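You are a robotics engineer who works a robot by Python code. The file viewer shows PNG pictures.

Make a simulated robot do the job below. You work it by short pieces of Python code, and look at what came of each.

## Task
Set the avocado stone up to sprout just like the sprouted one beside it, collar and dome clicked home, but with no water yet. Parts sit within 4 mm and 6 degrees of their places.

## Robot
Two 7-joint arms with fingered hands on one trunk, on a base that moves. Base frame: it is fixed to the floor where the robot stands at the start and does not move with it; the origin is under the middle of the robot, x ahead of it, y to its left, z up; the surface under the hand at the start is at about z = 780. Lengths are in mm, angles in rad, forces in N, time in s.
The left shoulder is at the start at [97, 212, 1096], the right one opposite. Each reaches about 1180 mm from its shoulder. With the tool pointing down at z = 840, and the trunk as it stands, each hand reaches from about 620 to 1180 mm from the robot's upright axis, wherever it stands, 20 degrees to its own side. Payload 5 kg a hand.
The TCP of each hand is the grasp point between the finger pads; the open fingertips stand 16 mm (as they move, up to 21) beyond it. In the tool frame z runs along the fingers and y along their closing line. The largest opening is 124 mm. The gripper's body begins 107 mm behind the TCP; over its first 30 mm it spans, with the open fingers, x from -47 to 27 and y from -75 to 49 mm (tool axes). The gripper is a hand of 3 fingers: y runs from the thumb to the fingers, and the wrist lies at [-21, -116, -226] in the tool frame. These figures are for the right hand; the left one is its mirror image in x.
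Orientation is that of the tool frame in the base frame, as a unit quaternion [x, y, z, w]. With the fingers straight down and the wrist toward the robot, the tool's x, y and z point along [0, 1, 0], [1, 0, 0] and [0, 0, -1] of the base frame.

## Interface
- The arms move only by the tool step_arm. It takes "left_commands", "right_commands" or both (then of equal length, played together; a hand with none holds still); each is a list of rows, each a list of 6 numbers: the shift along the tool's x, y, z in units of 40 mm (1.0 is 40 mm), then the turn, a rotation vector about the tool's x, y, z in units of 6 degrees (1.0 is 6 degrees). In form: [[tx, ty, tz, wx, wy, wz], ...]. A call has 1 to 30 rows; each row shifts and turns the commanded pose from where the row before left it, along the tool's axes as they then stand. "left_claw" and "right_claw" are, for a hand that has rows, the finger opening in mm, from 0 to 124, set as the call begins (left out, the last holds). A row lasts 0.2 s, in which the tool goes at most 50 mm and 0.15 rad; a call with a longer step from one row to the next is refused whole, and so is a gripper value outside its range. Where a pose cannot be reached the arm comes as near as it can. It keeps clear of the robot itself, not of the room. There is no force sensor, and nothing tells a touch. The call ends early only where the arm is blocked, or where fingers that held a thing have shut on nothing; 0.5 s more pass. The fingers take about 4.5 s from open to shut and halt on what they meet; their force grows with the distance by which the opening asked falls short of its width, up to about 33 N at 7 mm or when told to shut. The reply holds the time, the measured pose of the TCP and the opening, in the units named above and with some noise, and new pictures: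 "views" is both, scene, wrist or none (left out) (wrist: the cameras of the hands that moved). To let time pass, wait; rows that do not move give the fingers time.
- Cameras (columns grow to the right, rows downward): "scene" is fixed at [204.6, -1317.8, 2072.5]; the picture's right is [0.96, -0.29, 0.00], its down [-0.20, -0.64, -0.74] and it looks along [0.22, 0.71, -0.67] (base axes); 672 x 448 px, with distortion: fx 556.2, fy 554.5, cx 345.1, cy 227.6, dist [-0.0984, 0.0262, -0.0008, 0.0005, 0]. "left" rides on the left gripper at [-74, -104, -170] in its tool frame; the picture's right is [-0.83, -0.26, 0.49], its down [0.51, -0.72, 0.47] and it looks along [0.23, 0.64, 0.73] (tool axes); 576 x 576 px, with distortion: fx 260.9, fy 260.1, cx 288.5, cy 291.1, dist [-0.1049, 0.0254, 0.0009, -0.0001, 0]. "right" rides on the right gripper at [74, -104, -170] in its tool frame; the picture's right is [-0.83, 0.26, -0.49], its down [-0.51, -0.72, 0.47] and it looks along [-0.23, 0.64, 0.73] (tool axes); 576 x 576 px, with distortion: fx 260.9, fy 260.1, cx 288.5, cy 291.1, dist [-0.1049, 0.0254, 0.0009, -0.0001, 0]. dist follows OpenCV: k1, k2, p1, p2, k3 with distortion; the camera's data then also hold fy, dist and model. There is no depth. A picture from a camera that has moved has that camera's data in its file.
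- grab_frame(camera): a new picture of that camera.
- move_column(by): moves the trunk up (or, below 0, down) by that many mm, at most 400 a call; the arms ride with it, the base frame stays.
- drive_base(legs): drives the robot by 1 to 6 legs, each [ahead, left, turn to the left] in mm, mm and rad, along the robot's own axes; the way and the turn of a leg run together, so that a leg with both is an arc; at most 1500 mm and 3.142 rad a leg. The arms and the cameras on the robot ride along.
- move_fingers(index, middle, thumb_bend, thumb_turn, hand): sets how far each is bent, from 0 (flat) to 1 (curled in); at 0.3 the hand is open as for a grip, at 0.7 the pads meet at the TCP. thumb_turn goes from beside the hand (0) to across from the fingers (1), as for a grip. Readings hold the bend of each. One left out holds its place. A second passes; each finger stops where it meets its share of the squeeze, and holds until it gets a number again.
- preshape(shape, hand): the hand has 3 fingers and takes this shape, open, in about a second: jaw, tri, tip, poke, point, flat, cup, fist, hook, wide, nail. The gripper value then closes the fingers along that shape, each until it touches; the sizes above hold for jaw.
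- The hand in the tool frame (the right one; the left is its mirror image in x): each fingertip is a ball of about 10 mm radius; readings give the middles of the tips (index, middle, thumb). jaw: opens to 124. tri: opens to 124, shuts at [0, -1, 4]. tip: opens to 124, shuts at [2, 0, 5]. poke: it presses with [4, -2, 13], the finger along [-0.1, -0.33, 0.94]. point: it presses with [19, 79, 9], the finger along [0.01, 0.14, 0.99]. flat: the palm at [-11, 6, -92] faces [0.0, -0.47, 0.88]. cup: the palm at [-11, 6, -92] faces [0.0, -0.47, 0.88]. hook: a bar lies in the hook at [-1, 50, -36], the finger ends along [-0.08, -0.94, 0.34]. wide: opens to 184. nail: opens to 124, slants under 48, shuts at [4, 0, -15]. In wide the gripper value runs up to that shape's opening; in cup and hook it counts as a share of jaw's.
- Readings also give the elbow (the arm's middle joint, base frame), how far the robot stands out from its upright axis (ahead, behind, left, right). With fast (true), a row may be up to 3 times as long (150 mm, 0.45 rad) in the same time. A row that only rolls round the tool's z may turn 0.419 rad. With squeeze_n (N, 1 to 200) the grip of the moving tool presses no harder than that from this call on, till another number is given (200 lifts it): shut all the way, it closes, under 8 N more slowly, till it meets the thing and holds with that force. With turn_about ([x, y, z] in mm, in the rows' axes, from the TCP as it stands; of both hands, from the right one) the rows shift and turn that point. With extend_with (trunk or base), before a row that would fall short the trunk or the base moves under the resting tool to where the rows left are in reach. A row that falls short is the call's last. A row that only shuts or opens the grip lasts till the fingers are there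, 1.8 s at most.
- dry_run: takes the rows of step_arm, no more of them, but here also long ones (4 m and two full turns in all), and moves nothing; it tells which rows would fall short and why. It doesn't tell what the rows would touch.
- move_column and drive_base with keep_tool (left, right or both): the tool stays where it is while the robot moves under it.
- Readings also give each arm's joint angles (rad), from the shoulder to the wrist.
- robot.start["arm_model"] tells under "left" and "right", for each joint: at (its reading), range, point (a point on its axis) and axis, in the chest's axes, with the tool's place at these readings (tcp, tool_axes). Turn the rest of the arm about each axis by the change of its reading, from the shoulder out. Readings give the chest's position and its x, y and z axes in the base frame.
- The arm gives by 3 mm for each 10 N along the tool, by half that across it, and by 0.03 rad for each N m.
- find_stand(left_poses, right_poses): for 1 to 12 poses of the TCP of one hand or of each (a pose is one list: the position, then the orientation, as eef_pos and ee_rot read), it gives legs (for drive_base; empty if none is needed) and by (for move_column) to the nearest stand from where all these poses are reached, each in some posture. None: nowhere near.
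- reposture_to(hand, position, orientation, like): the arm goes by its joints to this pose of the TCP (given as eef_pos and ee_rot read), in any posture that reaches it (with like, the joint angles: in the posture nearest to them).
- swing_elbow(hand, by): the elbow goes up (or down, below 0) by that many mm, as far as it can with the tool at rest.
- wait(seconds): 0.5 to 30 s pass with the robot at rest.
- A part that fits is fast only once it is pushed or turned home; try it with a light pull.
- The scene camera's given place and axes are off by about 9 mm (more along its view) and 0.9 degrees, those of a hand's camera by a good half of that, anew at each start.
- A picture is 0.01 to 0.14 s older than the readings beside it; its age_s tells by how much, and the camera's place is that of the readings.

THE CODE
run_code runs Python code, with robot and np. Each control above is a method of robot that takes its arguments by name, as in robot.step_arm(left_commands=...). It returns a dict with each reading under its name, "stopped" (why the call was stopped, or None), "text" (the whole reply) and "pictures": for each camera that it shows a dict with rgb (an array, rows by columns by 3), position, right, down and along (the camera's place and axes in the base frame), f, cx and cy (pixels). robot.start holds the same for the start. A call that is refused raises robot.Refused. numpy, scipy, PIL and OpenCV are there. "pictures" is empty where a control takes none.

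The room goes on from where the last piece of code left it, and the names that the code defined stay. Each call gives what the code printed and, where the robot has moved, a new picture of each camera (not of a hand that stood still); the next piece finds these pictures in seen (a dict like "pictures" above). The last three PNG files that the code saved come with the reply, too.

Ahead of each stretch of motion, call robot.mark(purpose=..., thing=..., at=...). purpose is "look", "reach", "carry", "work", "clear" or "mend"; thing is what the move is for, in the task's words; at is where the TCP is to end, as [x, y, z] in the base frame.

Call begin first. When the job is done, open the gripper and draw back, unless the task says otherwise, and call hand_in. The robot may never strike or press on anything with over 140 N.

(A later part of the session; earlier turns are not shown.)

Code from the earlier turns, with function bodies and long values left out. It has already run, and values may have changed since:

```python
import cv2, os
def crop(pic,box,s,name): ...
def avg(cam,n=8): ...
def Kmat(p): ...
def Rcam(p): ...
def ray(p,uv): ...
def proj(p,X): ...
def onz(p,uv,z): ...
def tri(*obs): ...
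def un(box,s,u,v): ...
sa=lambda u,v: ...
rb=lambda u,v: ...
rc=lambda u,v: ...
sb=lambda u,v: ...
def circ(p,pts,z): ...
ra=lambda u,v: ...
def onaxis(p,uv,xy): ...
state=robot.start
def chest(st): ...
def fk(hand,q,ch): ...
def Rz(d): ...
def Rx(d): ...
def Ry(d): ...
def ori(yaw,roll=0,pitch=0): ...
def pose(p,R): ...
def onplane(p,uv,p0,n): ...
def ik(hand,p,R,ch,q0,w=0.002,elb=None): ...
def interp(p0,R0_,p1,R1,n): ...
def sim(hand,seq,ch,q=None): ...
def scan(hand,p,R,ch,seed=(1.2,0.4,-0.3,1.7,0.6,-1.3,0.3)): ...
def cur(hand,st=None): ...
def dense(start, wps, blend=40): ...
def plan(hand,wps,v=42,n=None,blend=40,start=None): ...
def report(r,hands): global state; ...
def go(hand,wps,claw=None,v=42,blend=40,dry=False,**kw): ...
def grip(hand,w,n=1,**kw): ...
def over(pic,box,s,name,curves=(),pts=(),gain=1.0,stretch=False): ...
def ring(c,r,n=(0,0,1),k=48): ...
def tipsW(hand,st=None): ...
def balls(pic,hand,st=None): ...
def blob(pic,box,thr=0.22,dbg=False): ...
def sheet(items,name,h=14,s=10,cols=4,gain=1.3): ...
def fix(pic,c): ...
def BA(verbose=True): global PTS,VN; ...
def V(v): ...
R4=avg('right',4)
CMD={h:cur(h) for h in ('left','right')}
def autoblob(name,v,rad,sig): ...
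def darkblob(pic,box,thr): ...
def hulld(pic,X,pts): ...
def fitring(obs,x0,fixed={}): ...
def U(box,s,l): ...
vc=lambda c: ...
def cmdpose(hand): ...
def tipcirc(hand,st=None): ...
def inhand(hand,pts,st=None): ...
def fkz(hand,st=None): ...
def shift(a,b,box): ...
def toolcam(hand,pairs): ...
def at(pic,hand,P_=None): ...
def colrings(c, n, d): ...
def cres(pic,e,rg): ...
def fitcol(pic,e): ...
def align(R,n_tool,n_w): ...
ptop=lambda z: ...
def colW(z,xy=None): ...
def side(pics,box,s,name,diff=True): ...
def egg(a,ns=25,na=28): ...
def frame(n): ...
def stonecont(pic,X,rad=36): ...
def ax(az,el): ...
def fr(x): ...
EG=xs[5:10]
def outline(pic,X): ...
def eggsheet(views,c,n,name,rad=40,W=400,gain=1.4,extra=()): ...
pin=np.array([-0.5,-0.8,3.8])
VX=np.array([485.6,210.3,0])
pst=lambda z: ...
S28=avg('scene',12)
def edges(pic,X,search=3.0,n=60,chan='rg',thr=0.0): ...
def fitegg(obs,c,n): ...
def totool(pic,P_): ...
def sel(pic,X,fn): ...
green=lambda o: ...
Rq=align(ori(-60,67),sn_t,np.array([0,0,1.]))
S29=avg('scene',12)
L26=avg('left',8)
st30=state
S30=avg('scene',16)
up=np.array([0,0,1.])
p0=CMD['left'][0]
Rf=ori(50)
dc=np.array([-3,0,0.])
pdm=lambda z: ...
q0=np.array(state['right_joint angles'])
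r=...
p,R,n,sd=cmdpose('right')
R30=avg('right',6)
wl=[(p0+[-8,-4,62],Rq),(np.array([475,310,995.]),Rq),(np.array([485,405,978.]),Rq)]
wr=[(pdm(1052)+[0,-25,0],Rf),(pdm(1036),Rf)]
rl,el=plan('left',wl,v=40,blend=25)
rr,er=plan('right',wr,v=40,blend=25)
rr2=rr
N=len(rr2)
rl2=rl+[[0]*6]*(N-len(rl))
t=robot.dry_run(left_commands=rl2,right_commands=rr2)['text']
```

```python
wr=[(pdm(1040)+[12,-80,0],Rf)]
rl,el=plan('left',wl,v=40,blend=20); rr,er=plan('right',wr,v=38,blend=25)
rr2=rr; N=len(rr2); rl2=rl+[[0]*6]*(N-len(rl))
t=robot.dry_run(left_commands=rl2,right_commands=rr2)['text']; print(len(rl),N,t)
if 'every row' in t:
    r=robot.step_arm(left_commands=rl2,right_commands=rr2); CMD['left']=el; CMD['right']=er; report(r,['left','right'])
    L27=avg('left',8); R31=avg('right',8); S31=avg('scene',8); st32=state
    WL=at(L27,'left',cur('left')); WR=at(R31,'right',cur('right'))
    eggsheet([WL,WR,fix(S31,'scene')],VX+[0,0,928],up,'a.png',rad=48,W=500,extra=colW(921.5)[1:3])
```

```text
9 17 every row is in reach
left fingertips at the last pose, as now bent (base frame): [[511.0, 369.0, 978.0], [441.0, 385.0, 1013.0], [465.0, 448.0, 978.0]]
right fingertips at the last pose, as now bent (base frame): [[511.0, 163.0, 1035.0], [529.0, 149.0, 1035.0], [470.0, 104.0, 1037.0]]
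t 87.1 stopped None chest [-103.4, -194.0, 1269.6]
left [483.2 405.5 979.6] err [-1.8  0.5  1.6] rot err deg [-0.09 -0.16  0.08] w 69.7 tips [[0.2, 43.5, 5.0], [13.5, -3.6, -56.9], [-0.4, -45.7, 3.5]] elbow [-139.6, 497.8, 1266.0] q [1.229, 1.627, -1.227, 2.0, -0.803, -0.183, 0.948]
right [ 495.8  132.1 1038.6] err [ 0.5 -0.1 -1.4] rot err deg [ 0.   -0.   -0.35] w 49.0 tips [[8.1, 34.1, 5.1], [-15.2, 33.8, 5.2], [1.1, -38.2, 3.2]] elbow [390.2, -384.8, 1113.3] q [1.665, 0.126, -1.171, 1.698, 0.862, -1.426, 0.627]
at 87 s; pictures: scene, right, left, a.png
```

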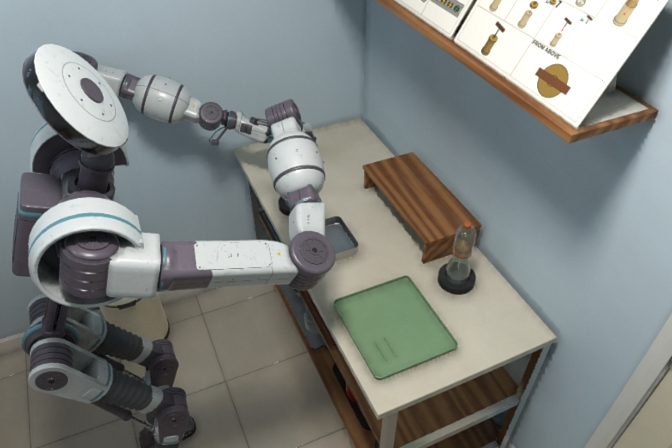

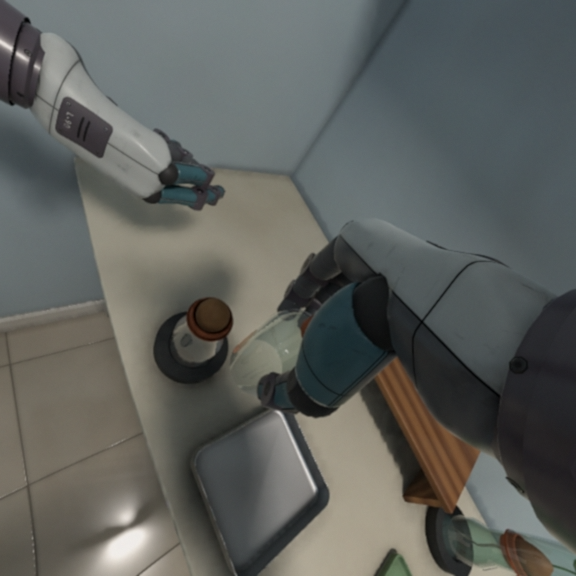

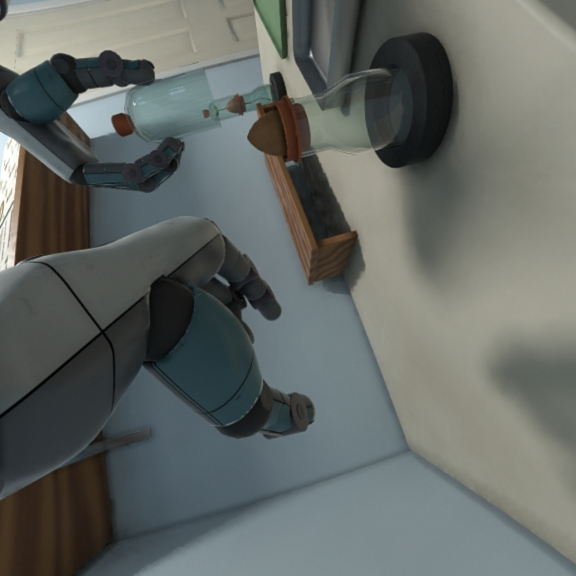

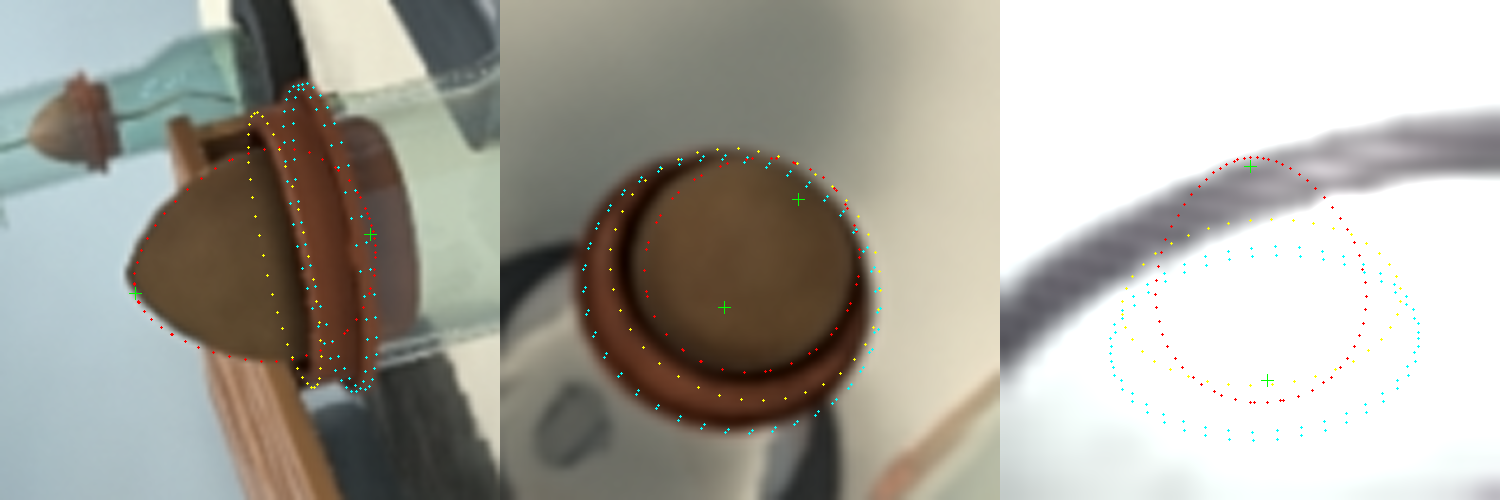

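```python
def rect(pic,c,half=45,W=900,upv=up):
    o=pic['position']; d=(c-o)/np.linalg.norm(c-o); rx=np.cross(d,upv); rx/=np.linalg.norm(rx); ry=np.cross(rx,d)
    g=(np.arange(W)-W/2)*2*half/W; U_,V_=np.meshgrid(g,-g)
    uv=proj(pic,c+np.outer(U_.ravel(),rx)+np.outer(V_.ravel(),ry)).astype(np.float32)
    im=cv2.remap(np.asarray(pic['rgb'],np.float32),uv[:,0].reshape(W,W),uv[:,1].reshape(W,W),cv2.INTER_CUBIC)
    f=np.linalg.norm(c-o)*W/(2*half)
    return dict(rgb=im,position=o,right=rx,down=-ry,along=d,f=f,fy=f,cx=W/2,cy=W/2,dist=np.zeros(5))
C0=VX+[0,0,928]
axisline=[VX+[0,0,z] for z in range(880,972,2)]
for nm,pic in (('a',WL),('b',at(L26,'left',cur('left',st30))),('c',WR)):
    q=rect(pic,C0); print(q['right'].round(2),q['along'].round(2))
    over(q,(0,0,900,900),1,nm+'.png',[outline(q,C0+egg(EG)@frame(up).T),colW(921.5)[1],np.array(axisline)],gain=2.2)
```

```text
[-0.67 -0.74  0.  ] [ 0.73 -0.66 -0.15]
[ 0.03 -1.    0.  ] [1.   0.03 0.01]
[ 0.71 -0.7   0.  ] [ 0.34  0.34 -0.87]
at 87 s; pictures: a.png, b.png, c.png
```

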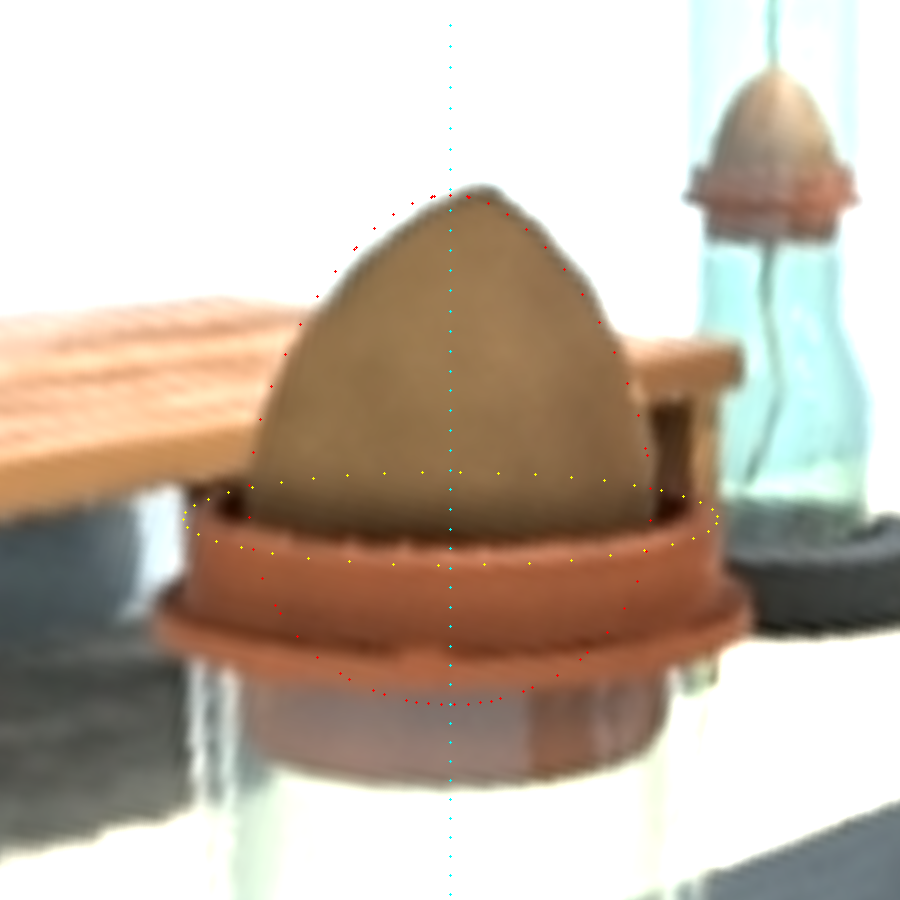

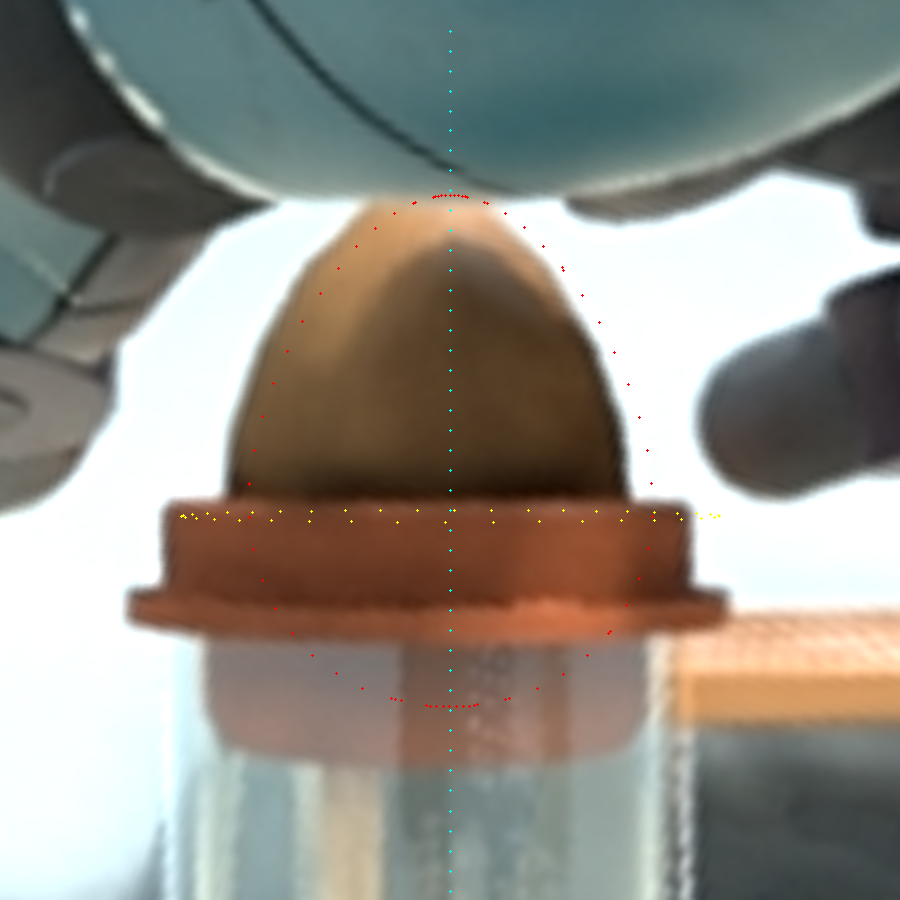

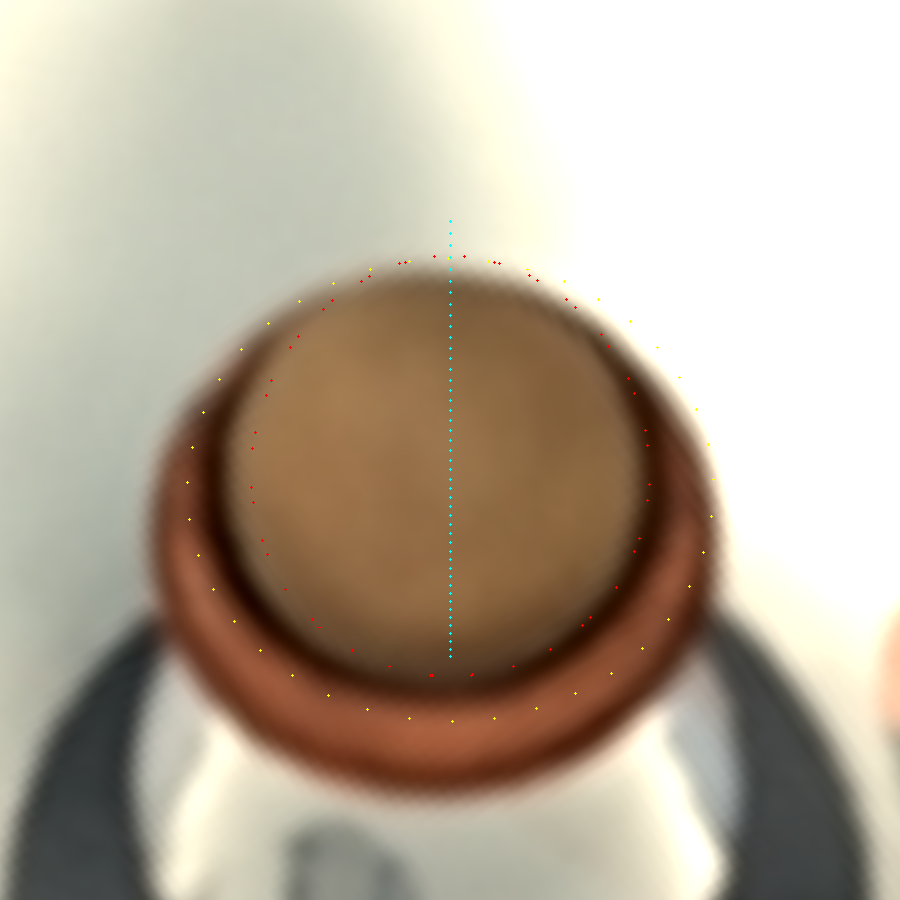

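```python
side([S28,S29,S30],(276,158,308,190),14,'a.png',diff=False)
for yw in (-105,-120,-135):
  for th in (67,50):
    Rn=ori(yw,th); w=[(VX+[0,0,933]-Rn@pin-Rn[:,2]*45+[0,0,8],Rn),(VX+[0,0,933]-Rn@pin,Rn)]
    print(yw,th); sim('left',[(str(i),*x) for i,x in enumerate(w)],chest(state),state['left_joint angles']); go('left',w,dry=True)
```

```text
-105 67
left 0 err 0.1 elbow [ -69.  493. 1319.] q [-0.18  1.77  0.04  1.98 -2.84 -0.56  2.76] margin 0.02 j5
left 1 err 0.0 elbow [  -8.  484. 1319.] q [-0.53  1.87  0.33  1.89 -2.66 -0.57  2.62] margin 0.20 j5
9 rows; DRY: every row is in reach
left fingertips at the last pose, as now bent (base frame): [[475.0, 167.0, 935.0], [438.0, 227.0, 971.0], [498.0, 254.0, 935.0]]
-105 50
left 0 err 0.0 elbow [ -85.  497. 1244.] q [ 1.8   1.49 -1.63  1.96 -0.69  0.67  0.77] margin 0.55 j4
left 1 err 0.0 elbow [ -43.  493. 1230.] q [ 1.76  1.4  -1.65  1.88 -0.66  0.63  0.71] margin 0.64 j4
10 rows; DRY: every row is in reach
left fingertips at the last pose, as now bent (base frame): [[475.0, 167.0, 934.0], [450.0, 223.0, 984.0], [498.0, 254.0, 935.0]]
-120 67
left 0 err 0.0 elbow [  40.  453. 1401.] q [-0.34  2.08 -0.01  1.79 -2.63 -0.98  2.54] margin 0.24 j5
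left 1 err 0.0 elbow [  84.  442. 1382.] q [-0.52  2.13  0.13  1.73 -2.56 -0.96  2.5 ] margin 0.30 j5
11 rows; DRY: every row is in reach
left fingertips at the last pose, as now bent (base frame): [[464.0, 171.0, 935.0], [443.0, 238.0, 971.0], [508.0, 249.0, 935.0]]
-120 50
left 0 err 0.0 elbow [ -50.  494. 1233.] q [ 1.74  1.42 -1.54  1.79 -0.6   0.99  0.56] margin 0.72 j4
left 1 err 0.0 elbow [ -12.  487. 1217.] q [ 1.7   1.33 -1.55  1.73 -0.6   0.94  0.53] margin 0.78 j4
12 rows; DRY: every row is in reach
left fingertips at the last pose, as now bent (base frame): [[464.0, 171.0, 934.0], [454.0, 232.0, 984.0], [508.0, 249.0, 935.0]]
-135 67
left 0 err 0.0 elbow [ 150.  387. 1430.] q [-0.5   2.35 -0.1   1.58 -2.53 -1.36  2.38] margin 0.21 j2
left 1 err 0.0 elbow [ 180.  374. 1408.] q [-0.6   2.4  -0.01  1.55 -2.48 -1.33  2.38] margin 0.17 j2
14 rows; DRY: every row is in reach
left fingertips at the last pose, as now bent (base frame): [[455.0, 178.0, 935.0], [452.0, 248.0, 971.0], [518.0, 242.0, 935.0]]
-135 50
left 0 err 0.0 elbow [  -4.  485. 1213.] q [ 1.66  1.31 -1.41  1.62 -0.61  1.3   0.43] margin 0.71 j6
left 1 err 0.0 elbow [  26.  475. 1195.] q [ 1.63  1.24 -1.42  1.58 -0.63  1.25  0.41] margin 0.76 j6
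14 rows; DRY: every row is in reach
left fingertips at the last pose, as now bent (base frame): [[455.0, 178.0, 934.0], [461.0, 239.0, 984.0], [518.0, 242.0, 935.0]]
at 87 s; pictures: scene, a.png
```

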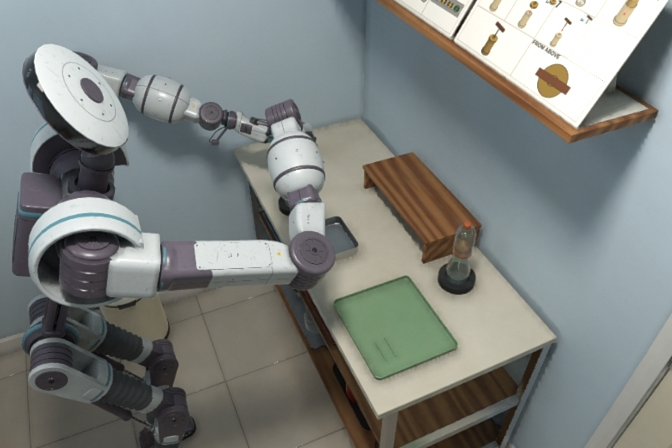

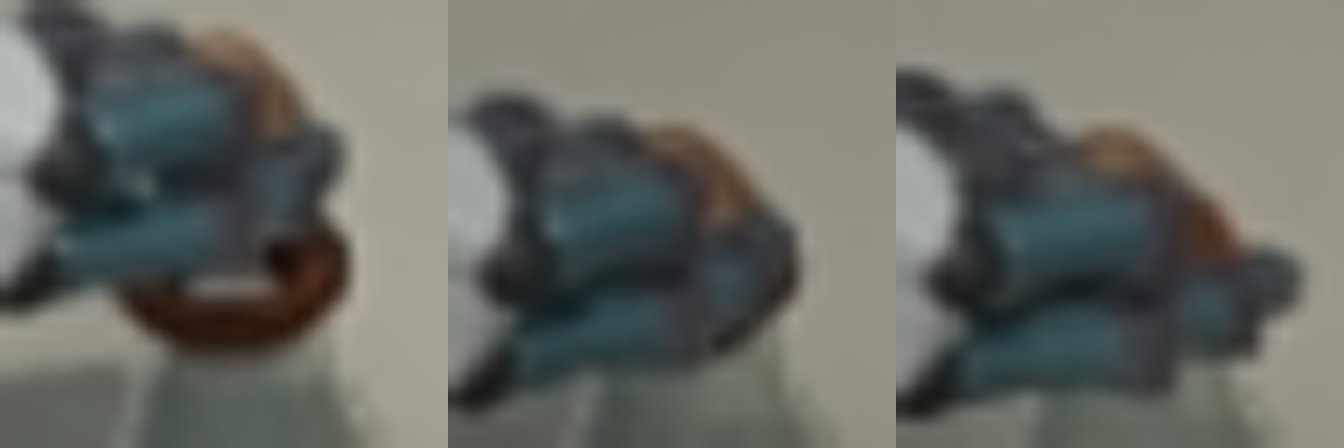

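```python
Rn=ori(-128,50); pin=np.array([-0.5,-0.7,3.8]); Gp=VX+[0,0,933]
robot.mark(purpose='mend',thing='avocado stone',at=list(Gp-Rn@pin))
r=go('left',[(Gp-Rn@pin-Rn[:,2]*48,Rn)],claw=60,v=36)
L28=avg('left',10); R32=avg('right',4); st33=state; P28=CMD['left']
q=rect(at(L28,'left',P28),C0); print(q['right'].round(2),q['along'].round(2))
over(q,(0,0,900,900),1,'a.png',[outline(q,C0+egg(EG)@frame(up).T),colW(921.5)[1],np.array(axisline)],gain=1.8)
```

```text
t 93.2 stopped None chest [-103.5, -194.0, 1269.8]
left [453.3 234.2 967.5] err [-0.9  0.2  0.8] rot err deg [ 0.02  0.06 -0.12] w 59.2 tips [[0.4, 40.4, 5.2], [13.6, -4.2, -55.6], [0.3, -39.7, 3.7]] elbow [-17.4, 489.1, 1264.9] q [2.142, 1.347, -2.009, 1.696, -0.468, 1.1, 0.374]
[-0.89 -0.46  0.  ] [ 0.43 -0.83 -0.35]
at 93 s; pictures: scene, left, a.png
```

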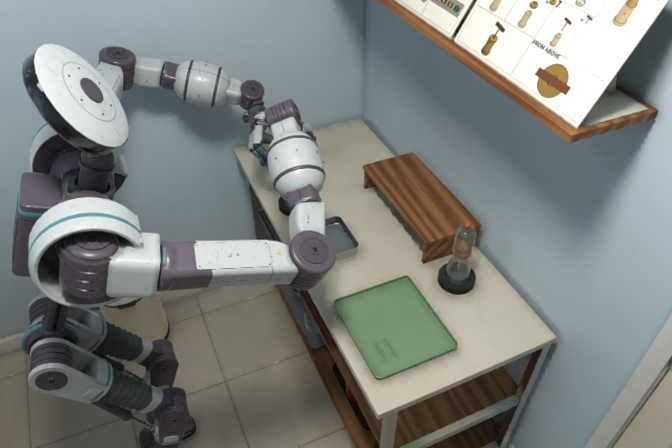

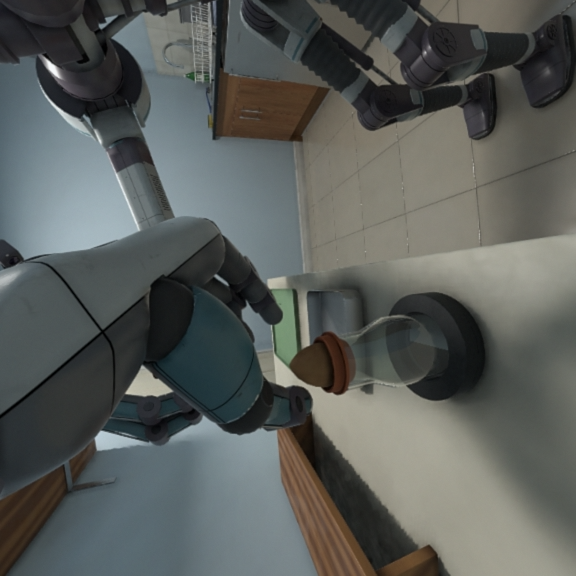

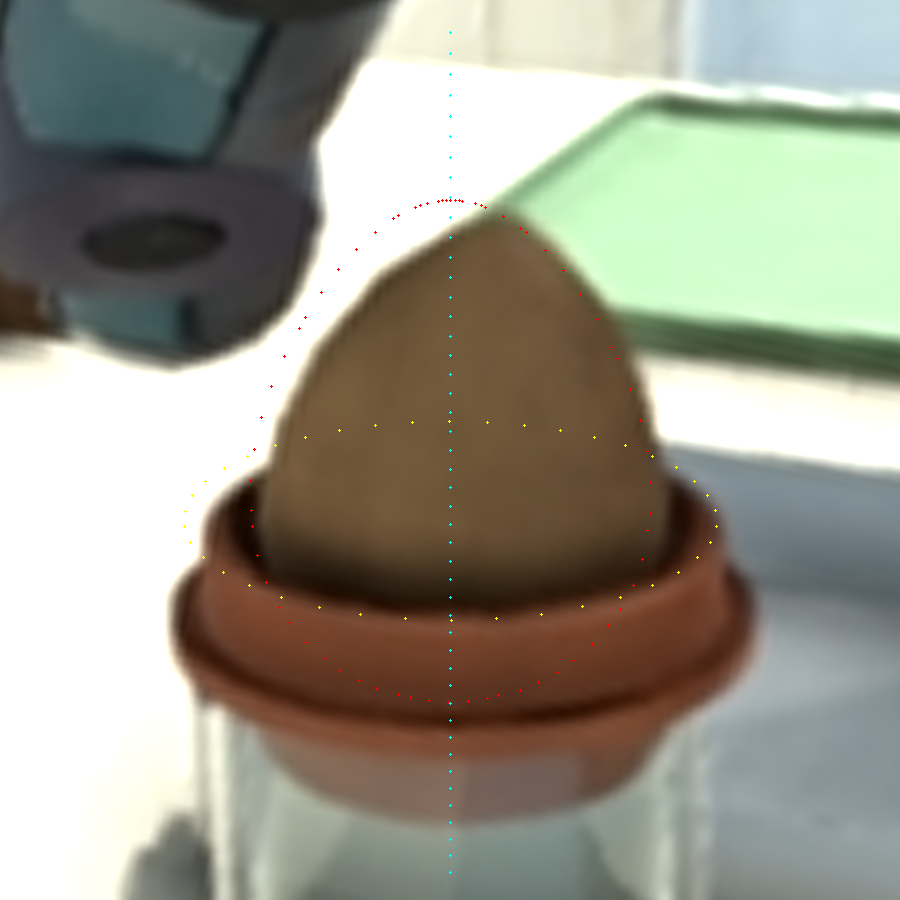

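```python
VX=np.array([483.8,210.9,0]); C0=VX+[0,0,927.5]; axisline=np.array([VX+[0,0,z] for z in range(880,972,2)])
nt_=np.array([np.tan(np.radians(-7.3)),np.tan(np.radians(-1.1)),1]); nt_/=np.linalg.norm(nt_)
Cs=VX+[0,0,922]; Gp=Cs+nt_*10
r=go('left',[(Gp-Rn@pin,Rn)],v=18)
L29=avg('left',8); st34=state; P29=CMD['left']
r=grip('left',0,squeeze_n=10)
L30=avg('left',8); st35=state; R35=avg('right',4)
for nm,pic in (('a',L29),('b',L30)):
    q=rect(at(pic,'left',P29),C0)
    over(q,(0,0,900,900),1,nm+'.png',[outline(q,Cs+nt_*5.5+egg(EG)@frame(nt_).T),colW(920.7)[1],axisline],gain=1.8)
q=rect(at(R35,'right',cur('right')),C0,half=60); over(q,(0,0,900,900),1,'c.png',[colW(921.5)[1]],gain=1.8)
```

```text
t 94.6 stopped None chest [-103.5, -194.0, 1269.8]
left [479.8 212.2 935.6] err [-0.3  0.4  0.9] rot err deg [-0.02  0.08 -0.02] w 59.2 tips [[0.4, 40.4, 5.2], [13.6, -4.2, -55.6], [0.3, -39.7, 3.7]] elbow [20.3, 481.7, 1258.2] q [2.073, 1.267, -2.002, 1.651, -0.435, 1.042, 0.33]
t 96.7 stopped None chest [-103.5, -194.1, 1269.8]
left [479.9 212.1 936.1] err [-0.2  0.3  1.4] rot err deg [-0.02  0.08 -0.02] w 32.5 tips [[-2.2, 25.5, 4.9], [13.2, -5.2, -64.1], [-0.4, -26.4, 2.8]] elbow [20.3, 481.7, 1258.2] q [2.073, 1.267, -2.002, 1.651, -0.436, 1.042, 0.33]
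at 97 s; pictures: scene, left, a.png, b.png, c.png
```

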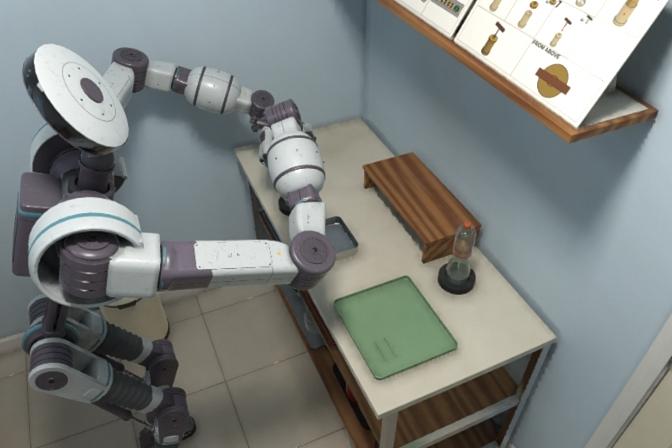

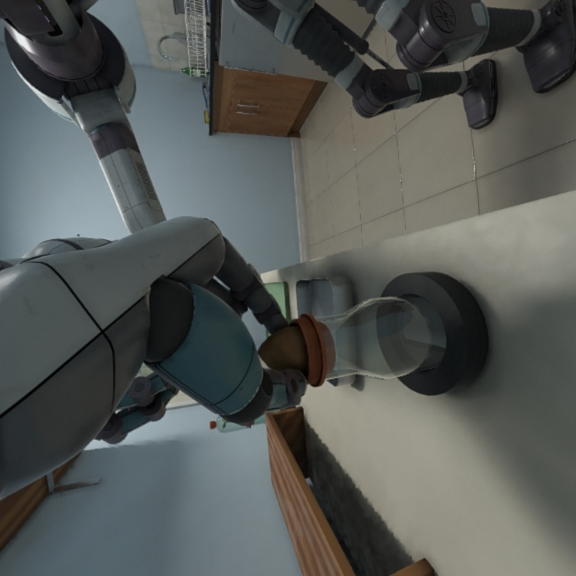

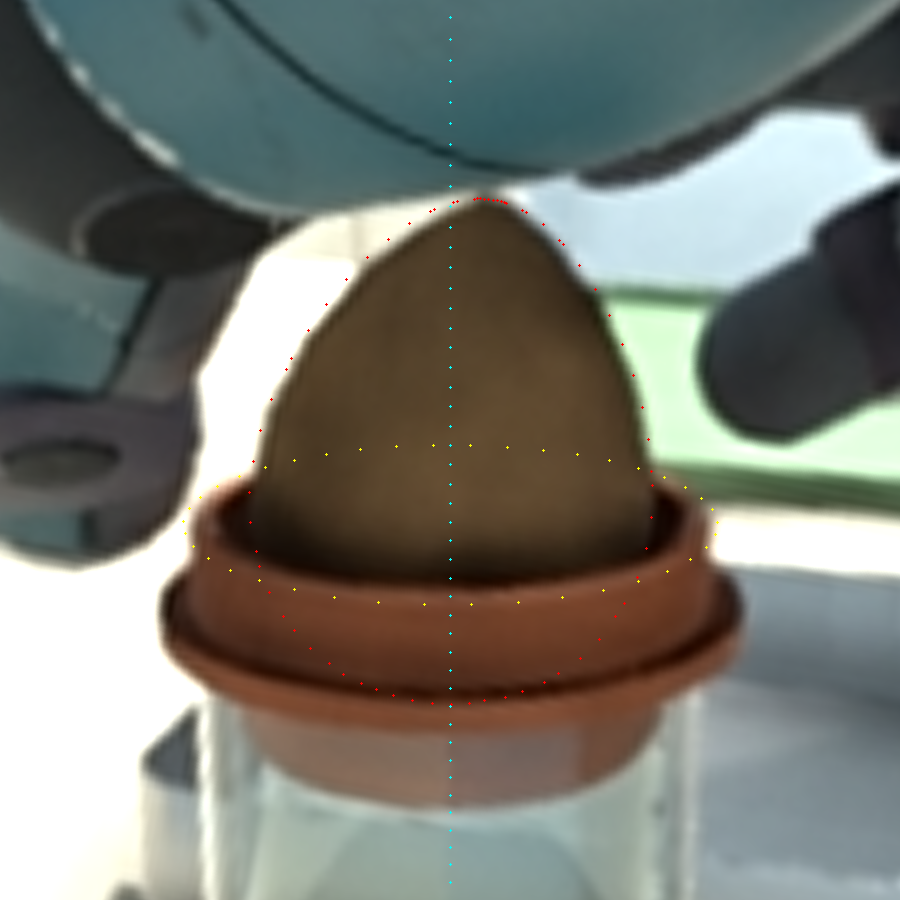

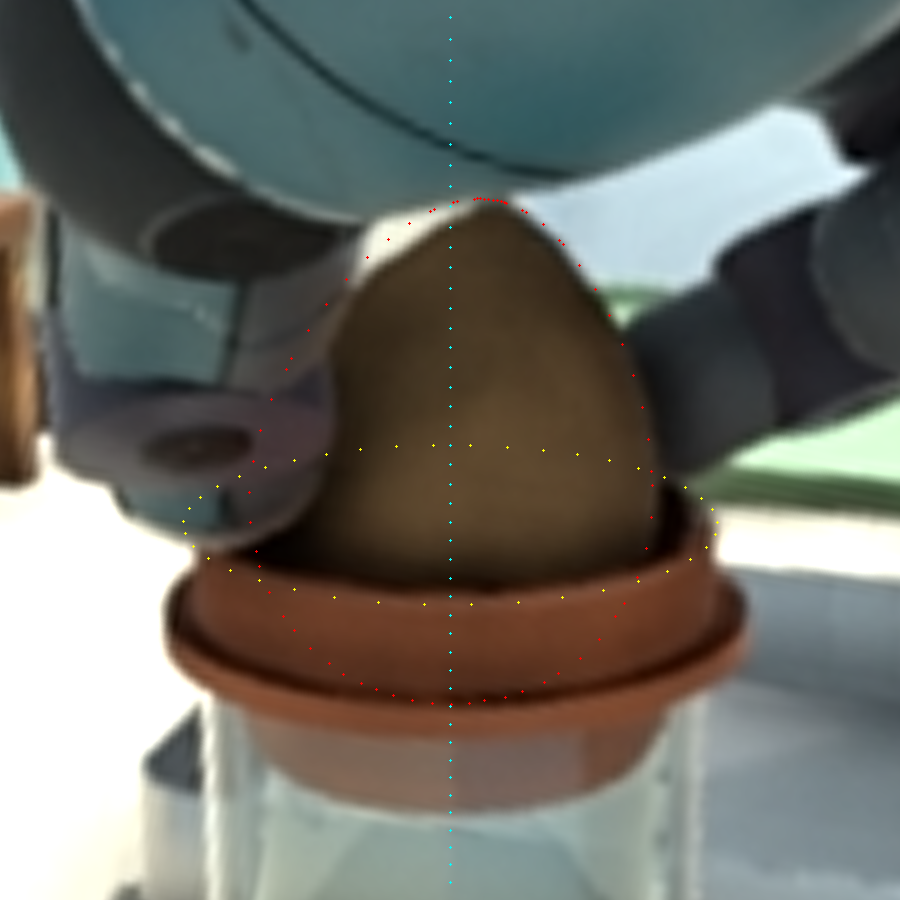

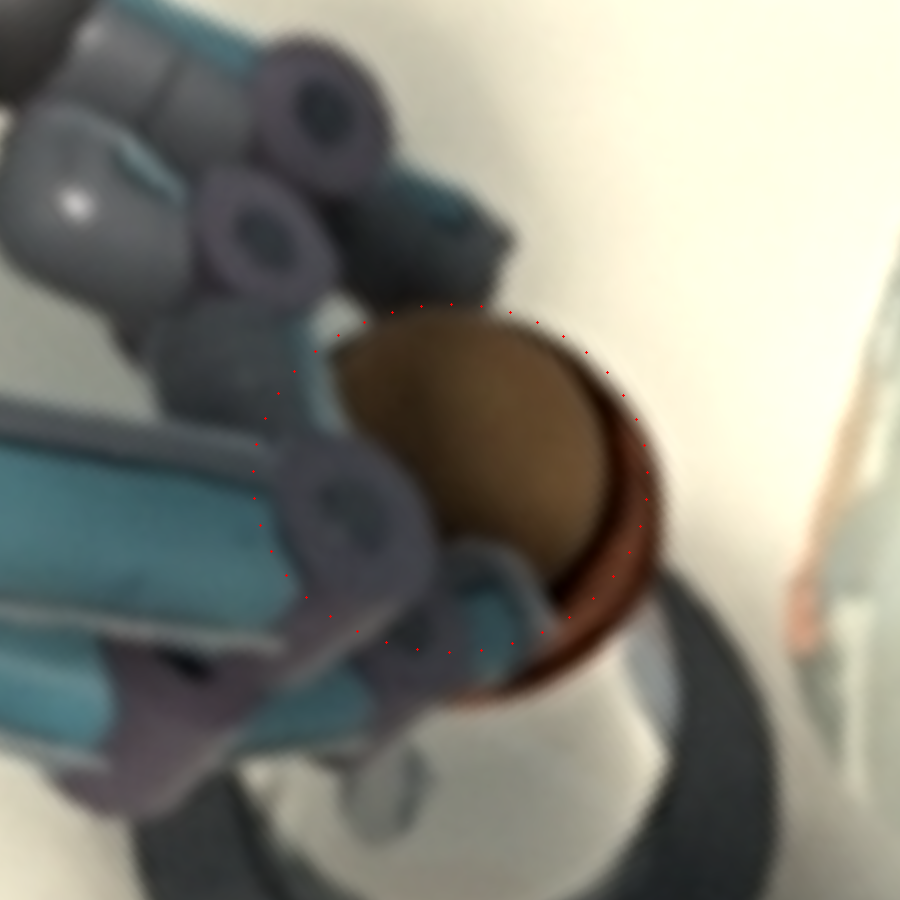

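```python
p1,R1_=CMD['left']; D=align(np.eye(3),nt_,up); p2=Cs+D@(p1-Cs); R2_=D@R1_
r=go('left',[(p1+[0,0,2.5],R1_),(p2+[0,0,2.5],R2_),(p2+[0,0,-0.5],R2_)],v=9,blend=2)
L31=avg('left',8); st36=state; P31=CMD['left']
q=rect(at(L31,'left',P31),C0); print(q['right'].round(2))
over(q,(0,0,900,900),1,'a.png',[outline(q,C0+egg(EG)@frame(up).T),colW(920.7)[1],axisline],gain=1.8)
```

```text
t 98.8 stopped None chest [-103.7, -194.0, 1270.1]
left [481.7 212.4 936.4] err [-0.   0.4  1.8] rot err deg [-0.15 -0.07  0.07] w 30.3 tips [[-2.0, 24.0, 4.9], [12.8, -4.4, -70.7], [-0.4, -26.4, 2.8]] elbow [41.2, 475.7, 1263.7] q [2.103, 1.22, -2.04, 1.593, -0.4, 1.119, 0.419]
[-0.93 -0.36  0.  ]
at 99 s; pictures: scene, left, a.png
```

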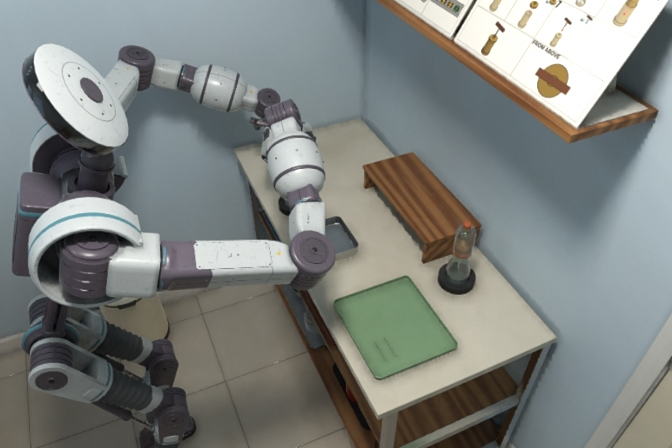

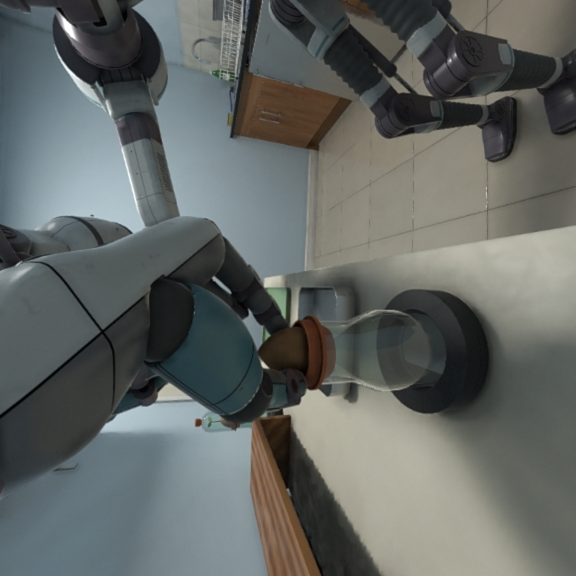

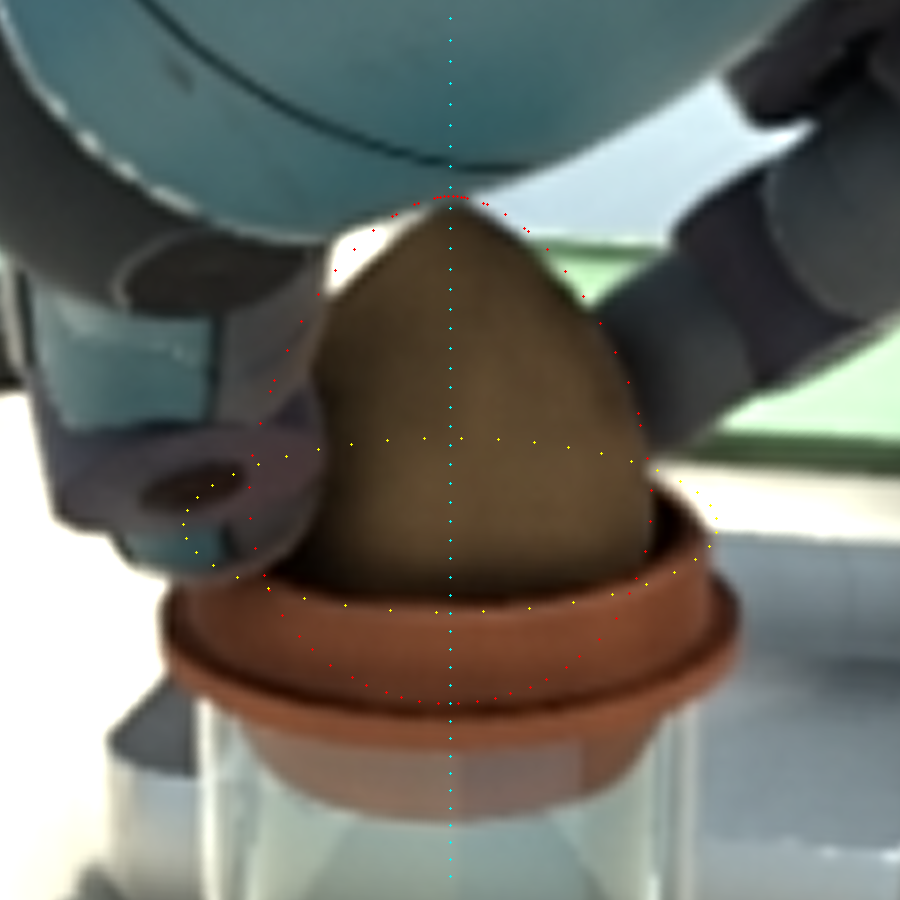

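```python
r=grip('left',62)
L32=avg('left',8); st37=state
q=rect(at(L32,'left',P31),C0)
over(q,(0,0,900,900),1,'a.png',[outline(q,C0+egg(EG)@frame(up).T),colW(920.7)[1],axisline],gain=1.8)
```

```text
t 100.4 stopped None chest [-103.5, -194.0, 1270.0]
left [481.6 211.8 935.7] err [-0.1 -0.2  1.1] rot err deg [-0.04 -0.1   0.11] w 61.8 tips [[0.3, 41.1, 5.1], [12.5, -4.1, -57.0], [-0.1, -42.1, 3.8]] elbow [40.5, 475.5, 1262.1] q [2.101, 1.22, -2.04, 1.592, -0.4, 1.119, 0.417]
at 100 s; pictures: scene, left, a.png
```

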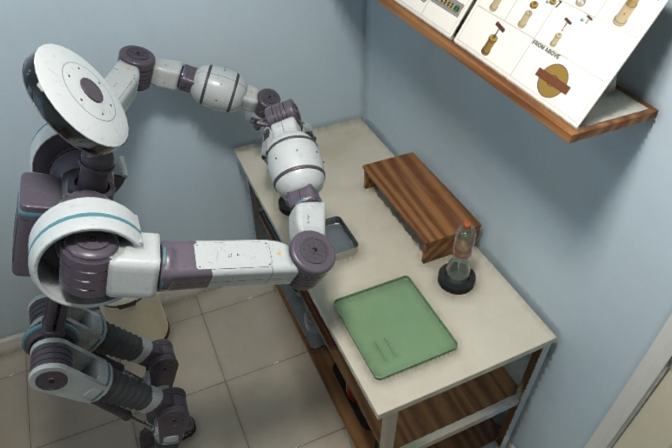

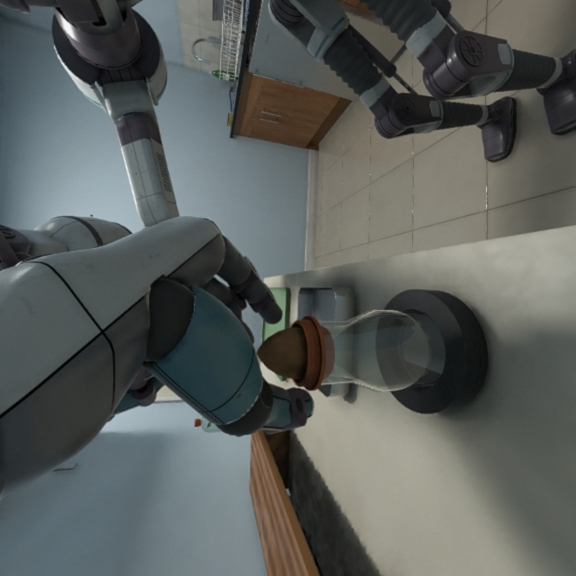

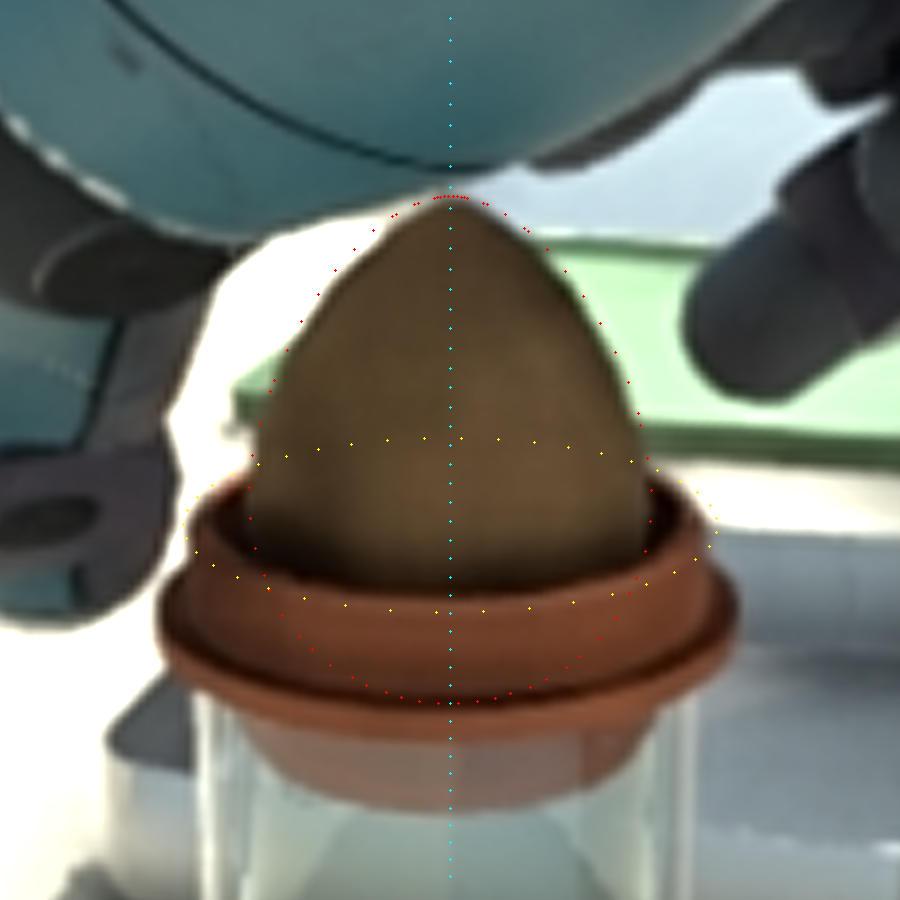

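```python
p1,R1_=CMD['left']
w=[(p1-R1_[:,2]*55,R1_),(np.array([345,262,965.]),ori(-95,55))]
sim('left',[(str(i),*x) for i,x in enumerate(w)],chest(state),state['left_joint angles'])
robot.mark(purpose='clear',thing='avocado stone',at=list(w[1][0]))
r=go('left',w,v=34,blend=25)
L33=avg('left',10); R33=avg('right',8); st38=state; P33=CMD['left']
WL=at(L33,'left',P33)
q=rect(WL,C0); print(q['right'].round(2))
over(q,(0,0,900,900),1,'a.png',[outline(q,C0+egg(EG)@frame(up).T),colW(920.7)[1],axisline],gain=1.8)
pr,Rr=CMD['right']; dpf=lambda c,n=(0,0,1):[ring(np.array(c)+np.array(n)*z,r_,n) for z,r_ in [(65,29.7),(0,28),(-29,10),(-43,10.5)]]
q=rect(WL,pr+[0,0,-15],half=70)
over(q,(0,0,900,900),1,'b.png',[pr+c@Rr.T for c in dpf(dc)],gain=1.5)
WR=at(R33,'right',CMD['right'])
over(WR,(170,280,320,420),6,'c.png',colW(921.5)[1:3]+[pr+c@Rr.T for c in dpf(dc)[:1]],gain=1.5)
```

```text
left 0 err 0.0 elbow [1.00e+00 4.86e+02 1.27e+03] q [ 2.17  1.31 -2.03  1.64 -0.44  1.19  0.47] margin 0.53 j3
left 1 err 0.0 elbow [-233.  481. 1236.] q [ 2.13  1.81 -2.03  2.16 -0.71  0.54  0.68] margin 0.35 j4
t 102.8 stopped None chest [-103.5, -194.0, 1269.8]
left [344.7 261.3 968.1] err [-0.3 -0.7  3.1] rot err deg [ 0.04  0.18 -0.28] w 62.0 tips [[0.3, 41.1, 5.1], [13.2, -3.9, -57.3], [-0.1, -42.1, 3.8]] elbow [-234.2, 482.7, 1234.5] q [2.155, 1.812, -2.046, 2.166, -0.724, 0.552, 0.702]
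[-0.47 -0.88  0.  ]
at 103 s; pictures: scene, left, a.png, b.png, c.png
```

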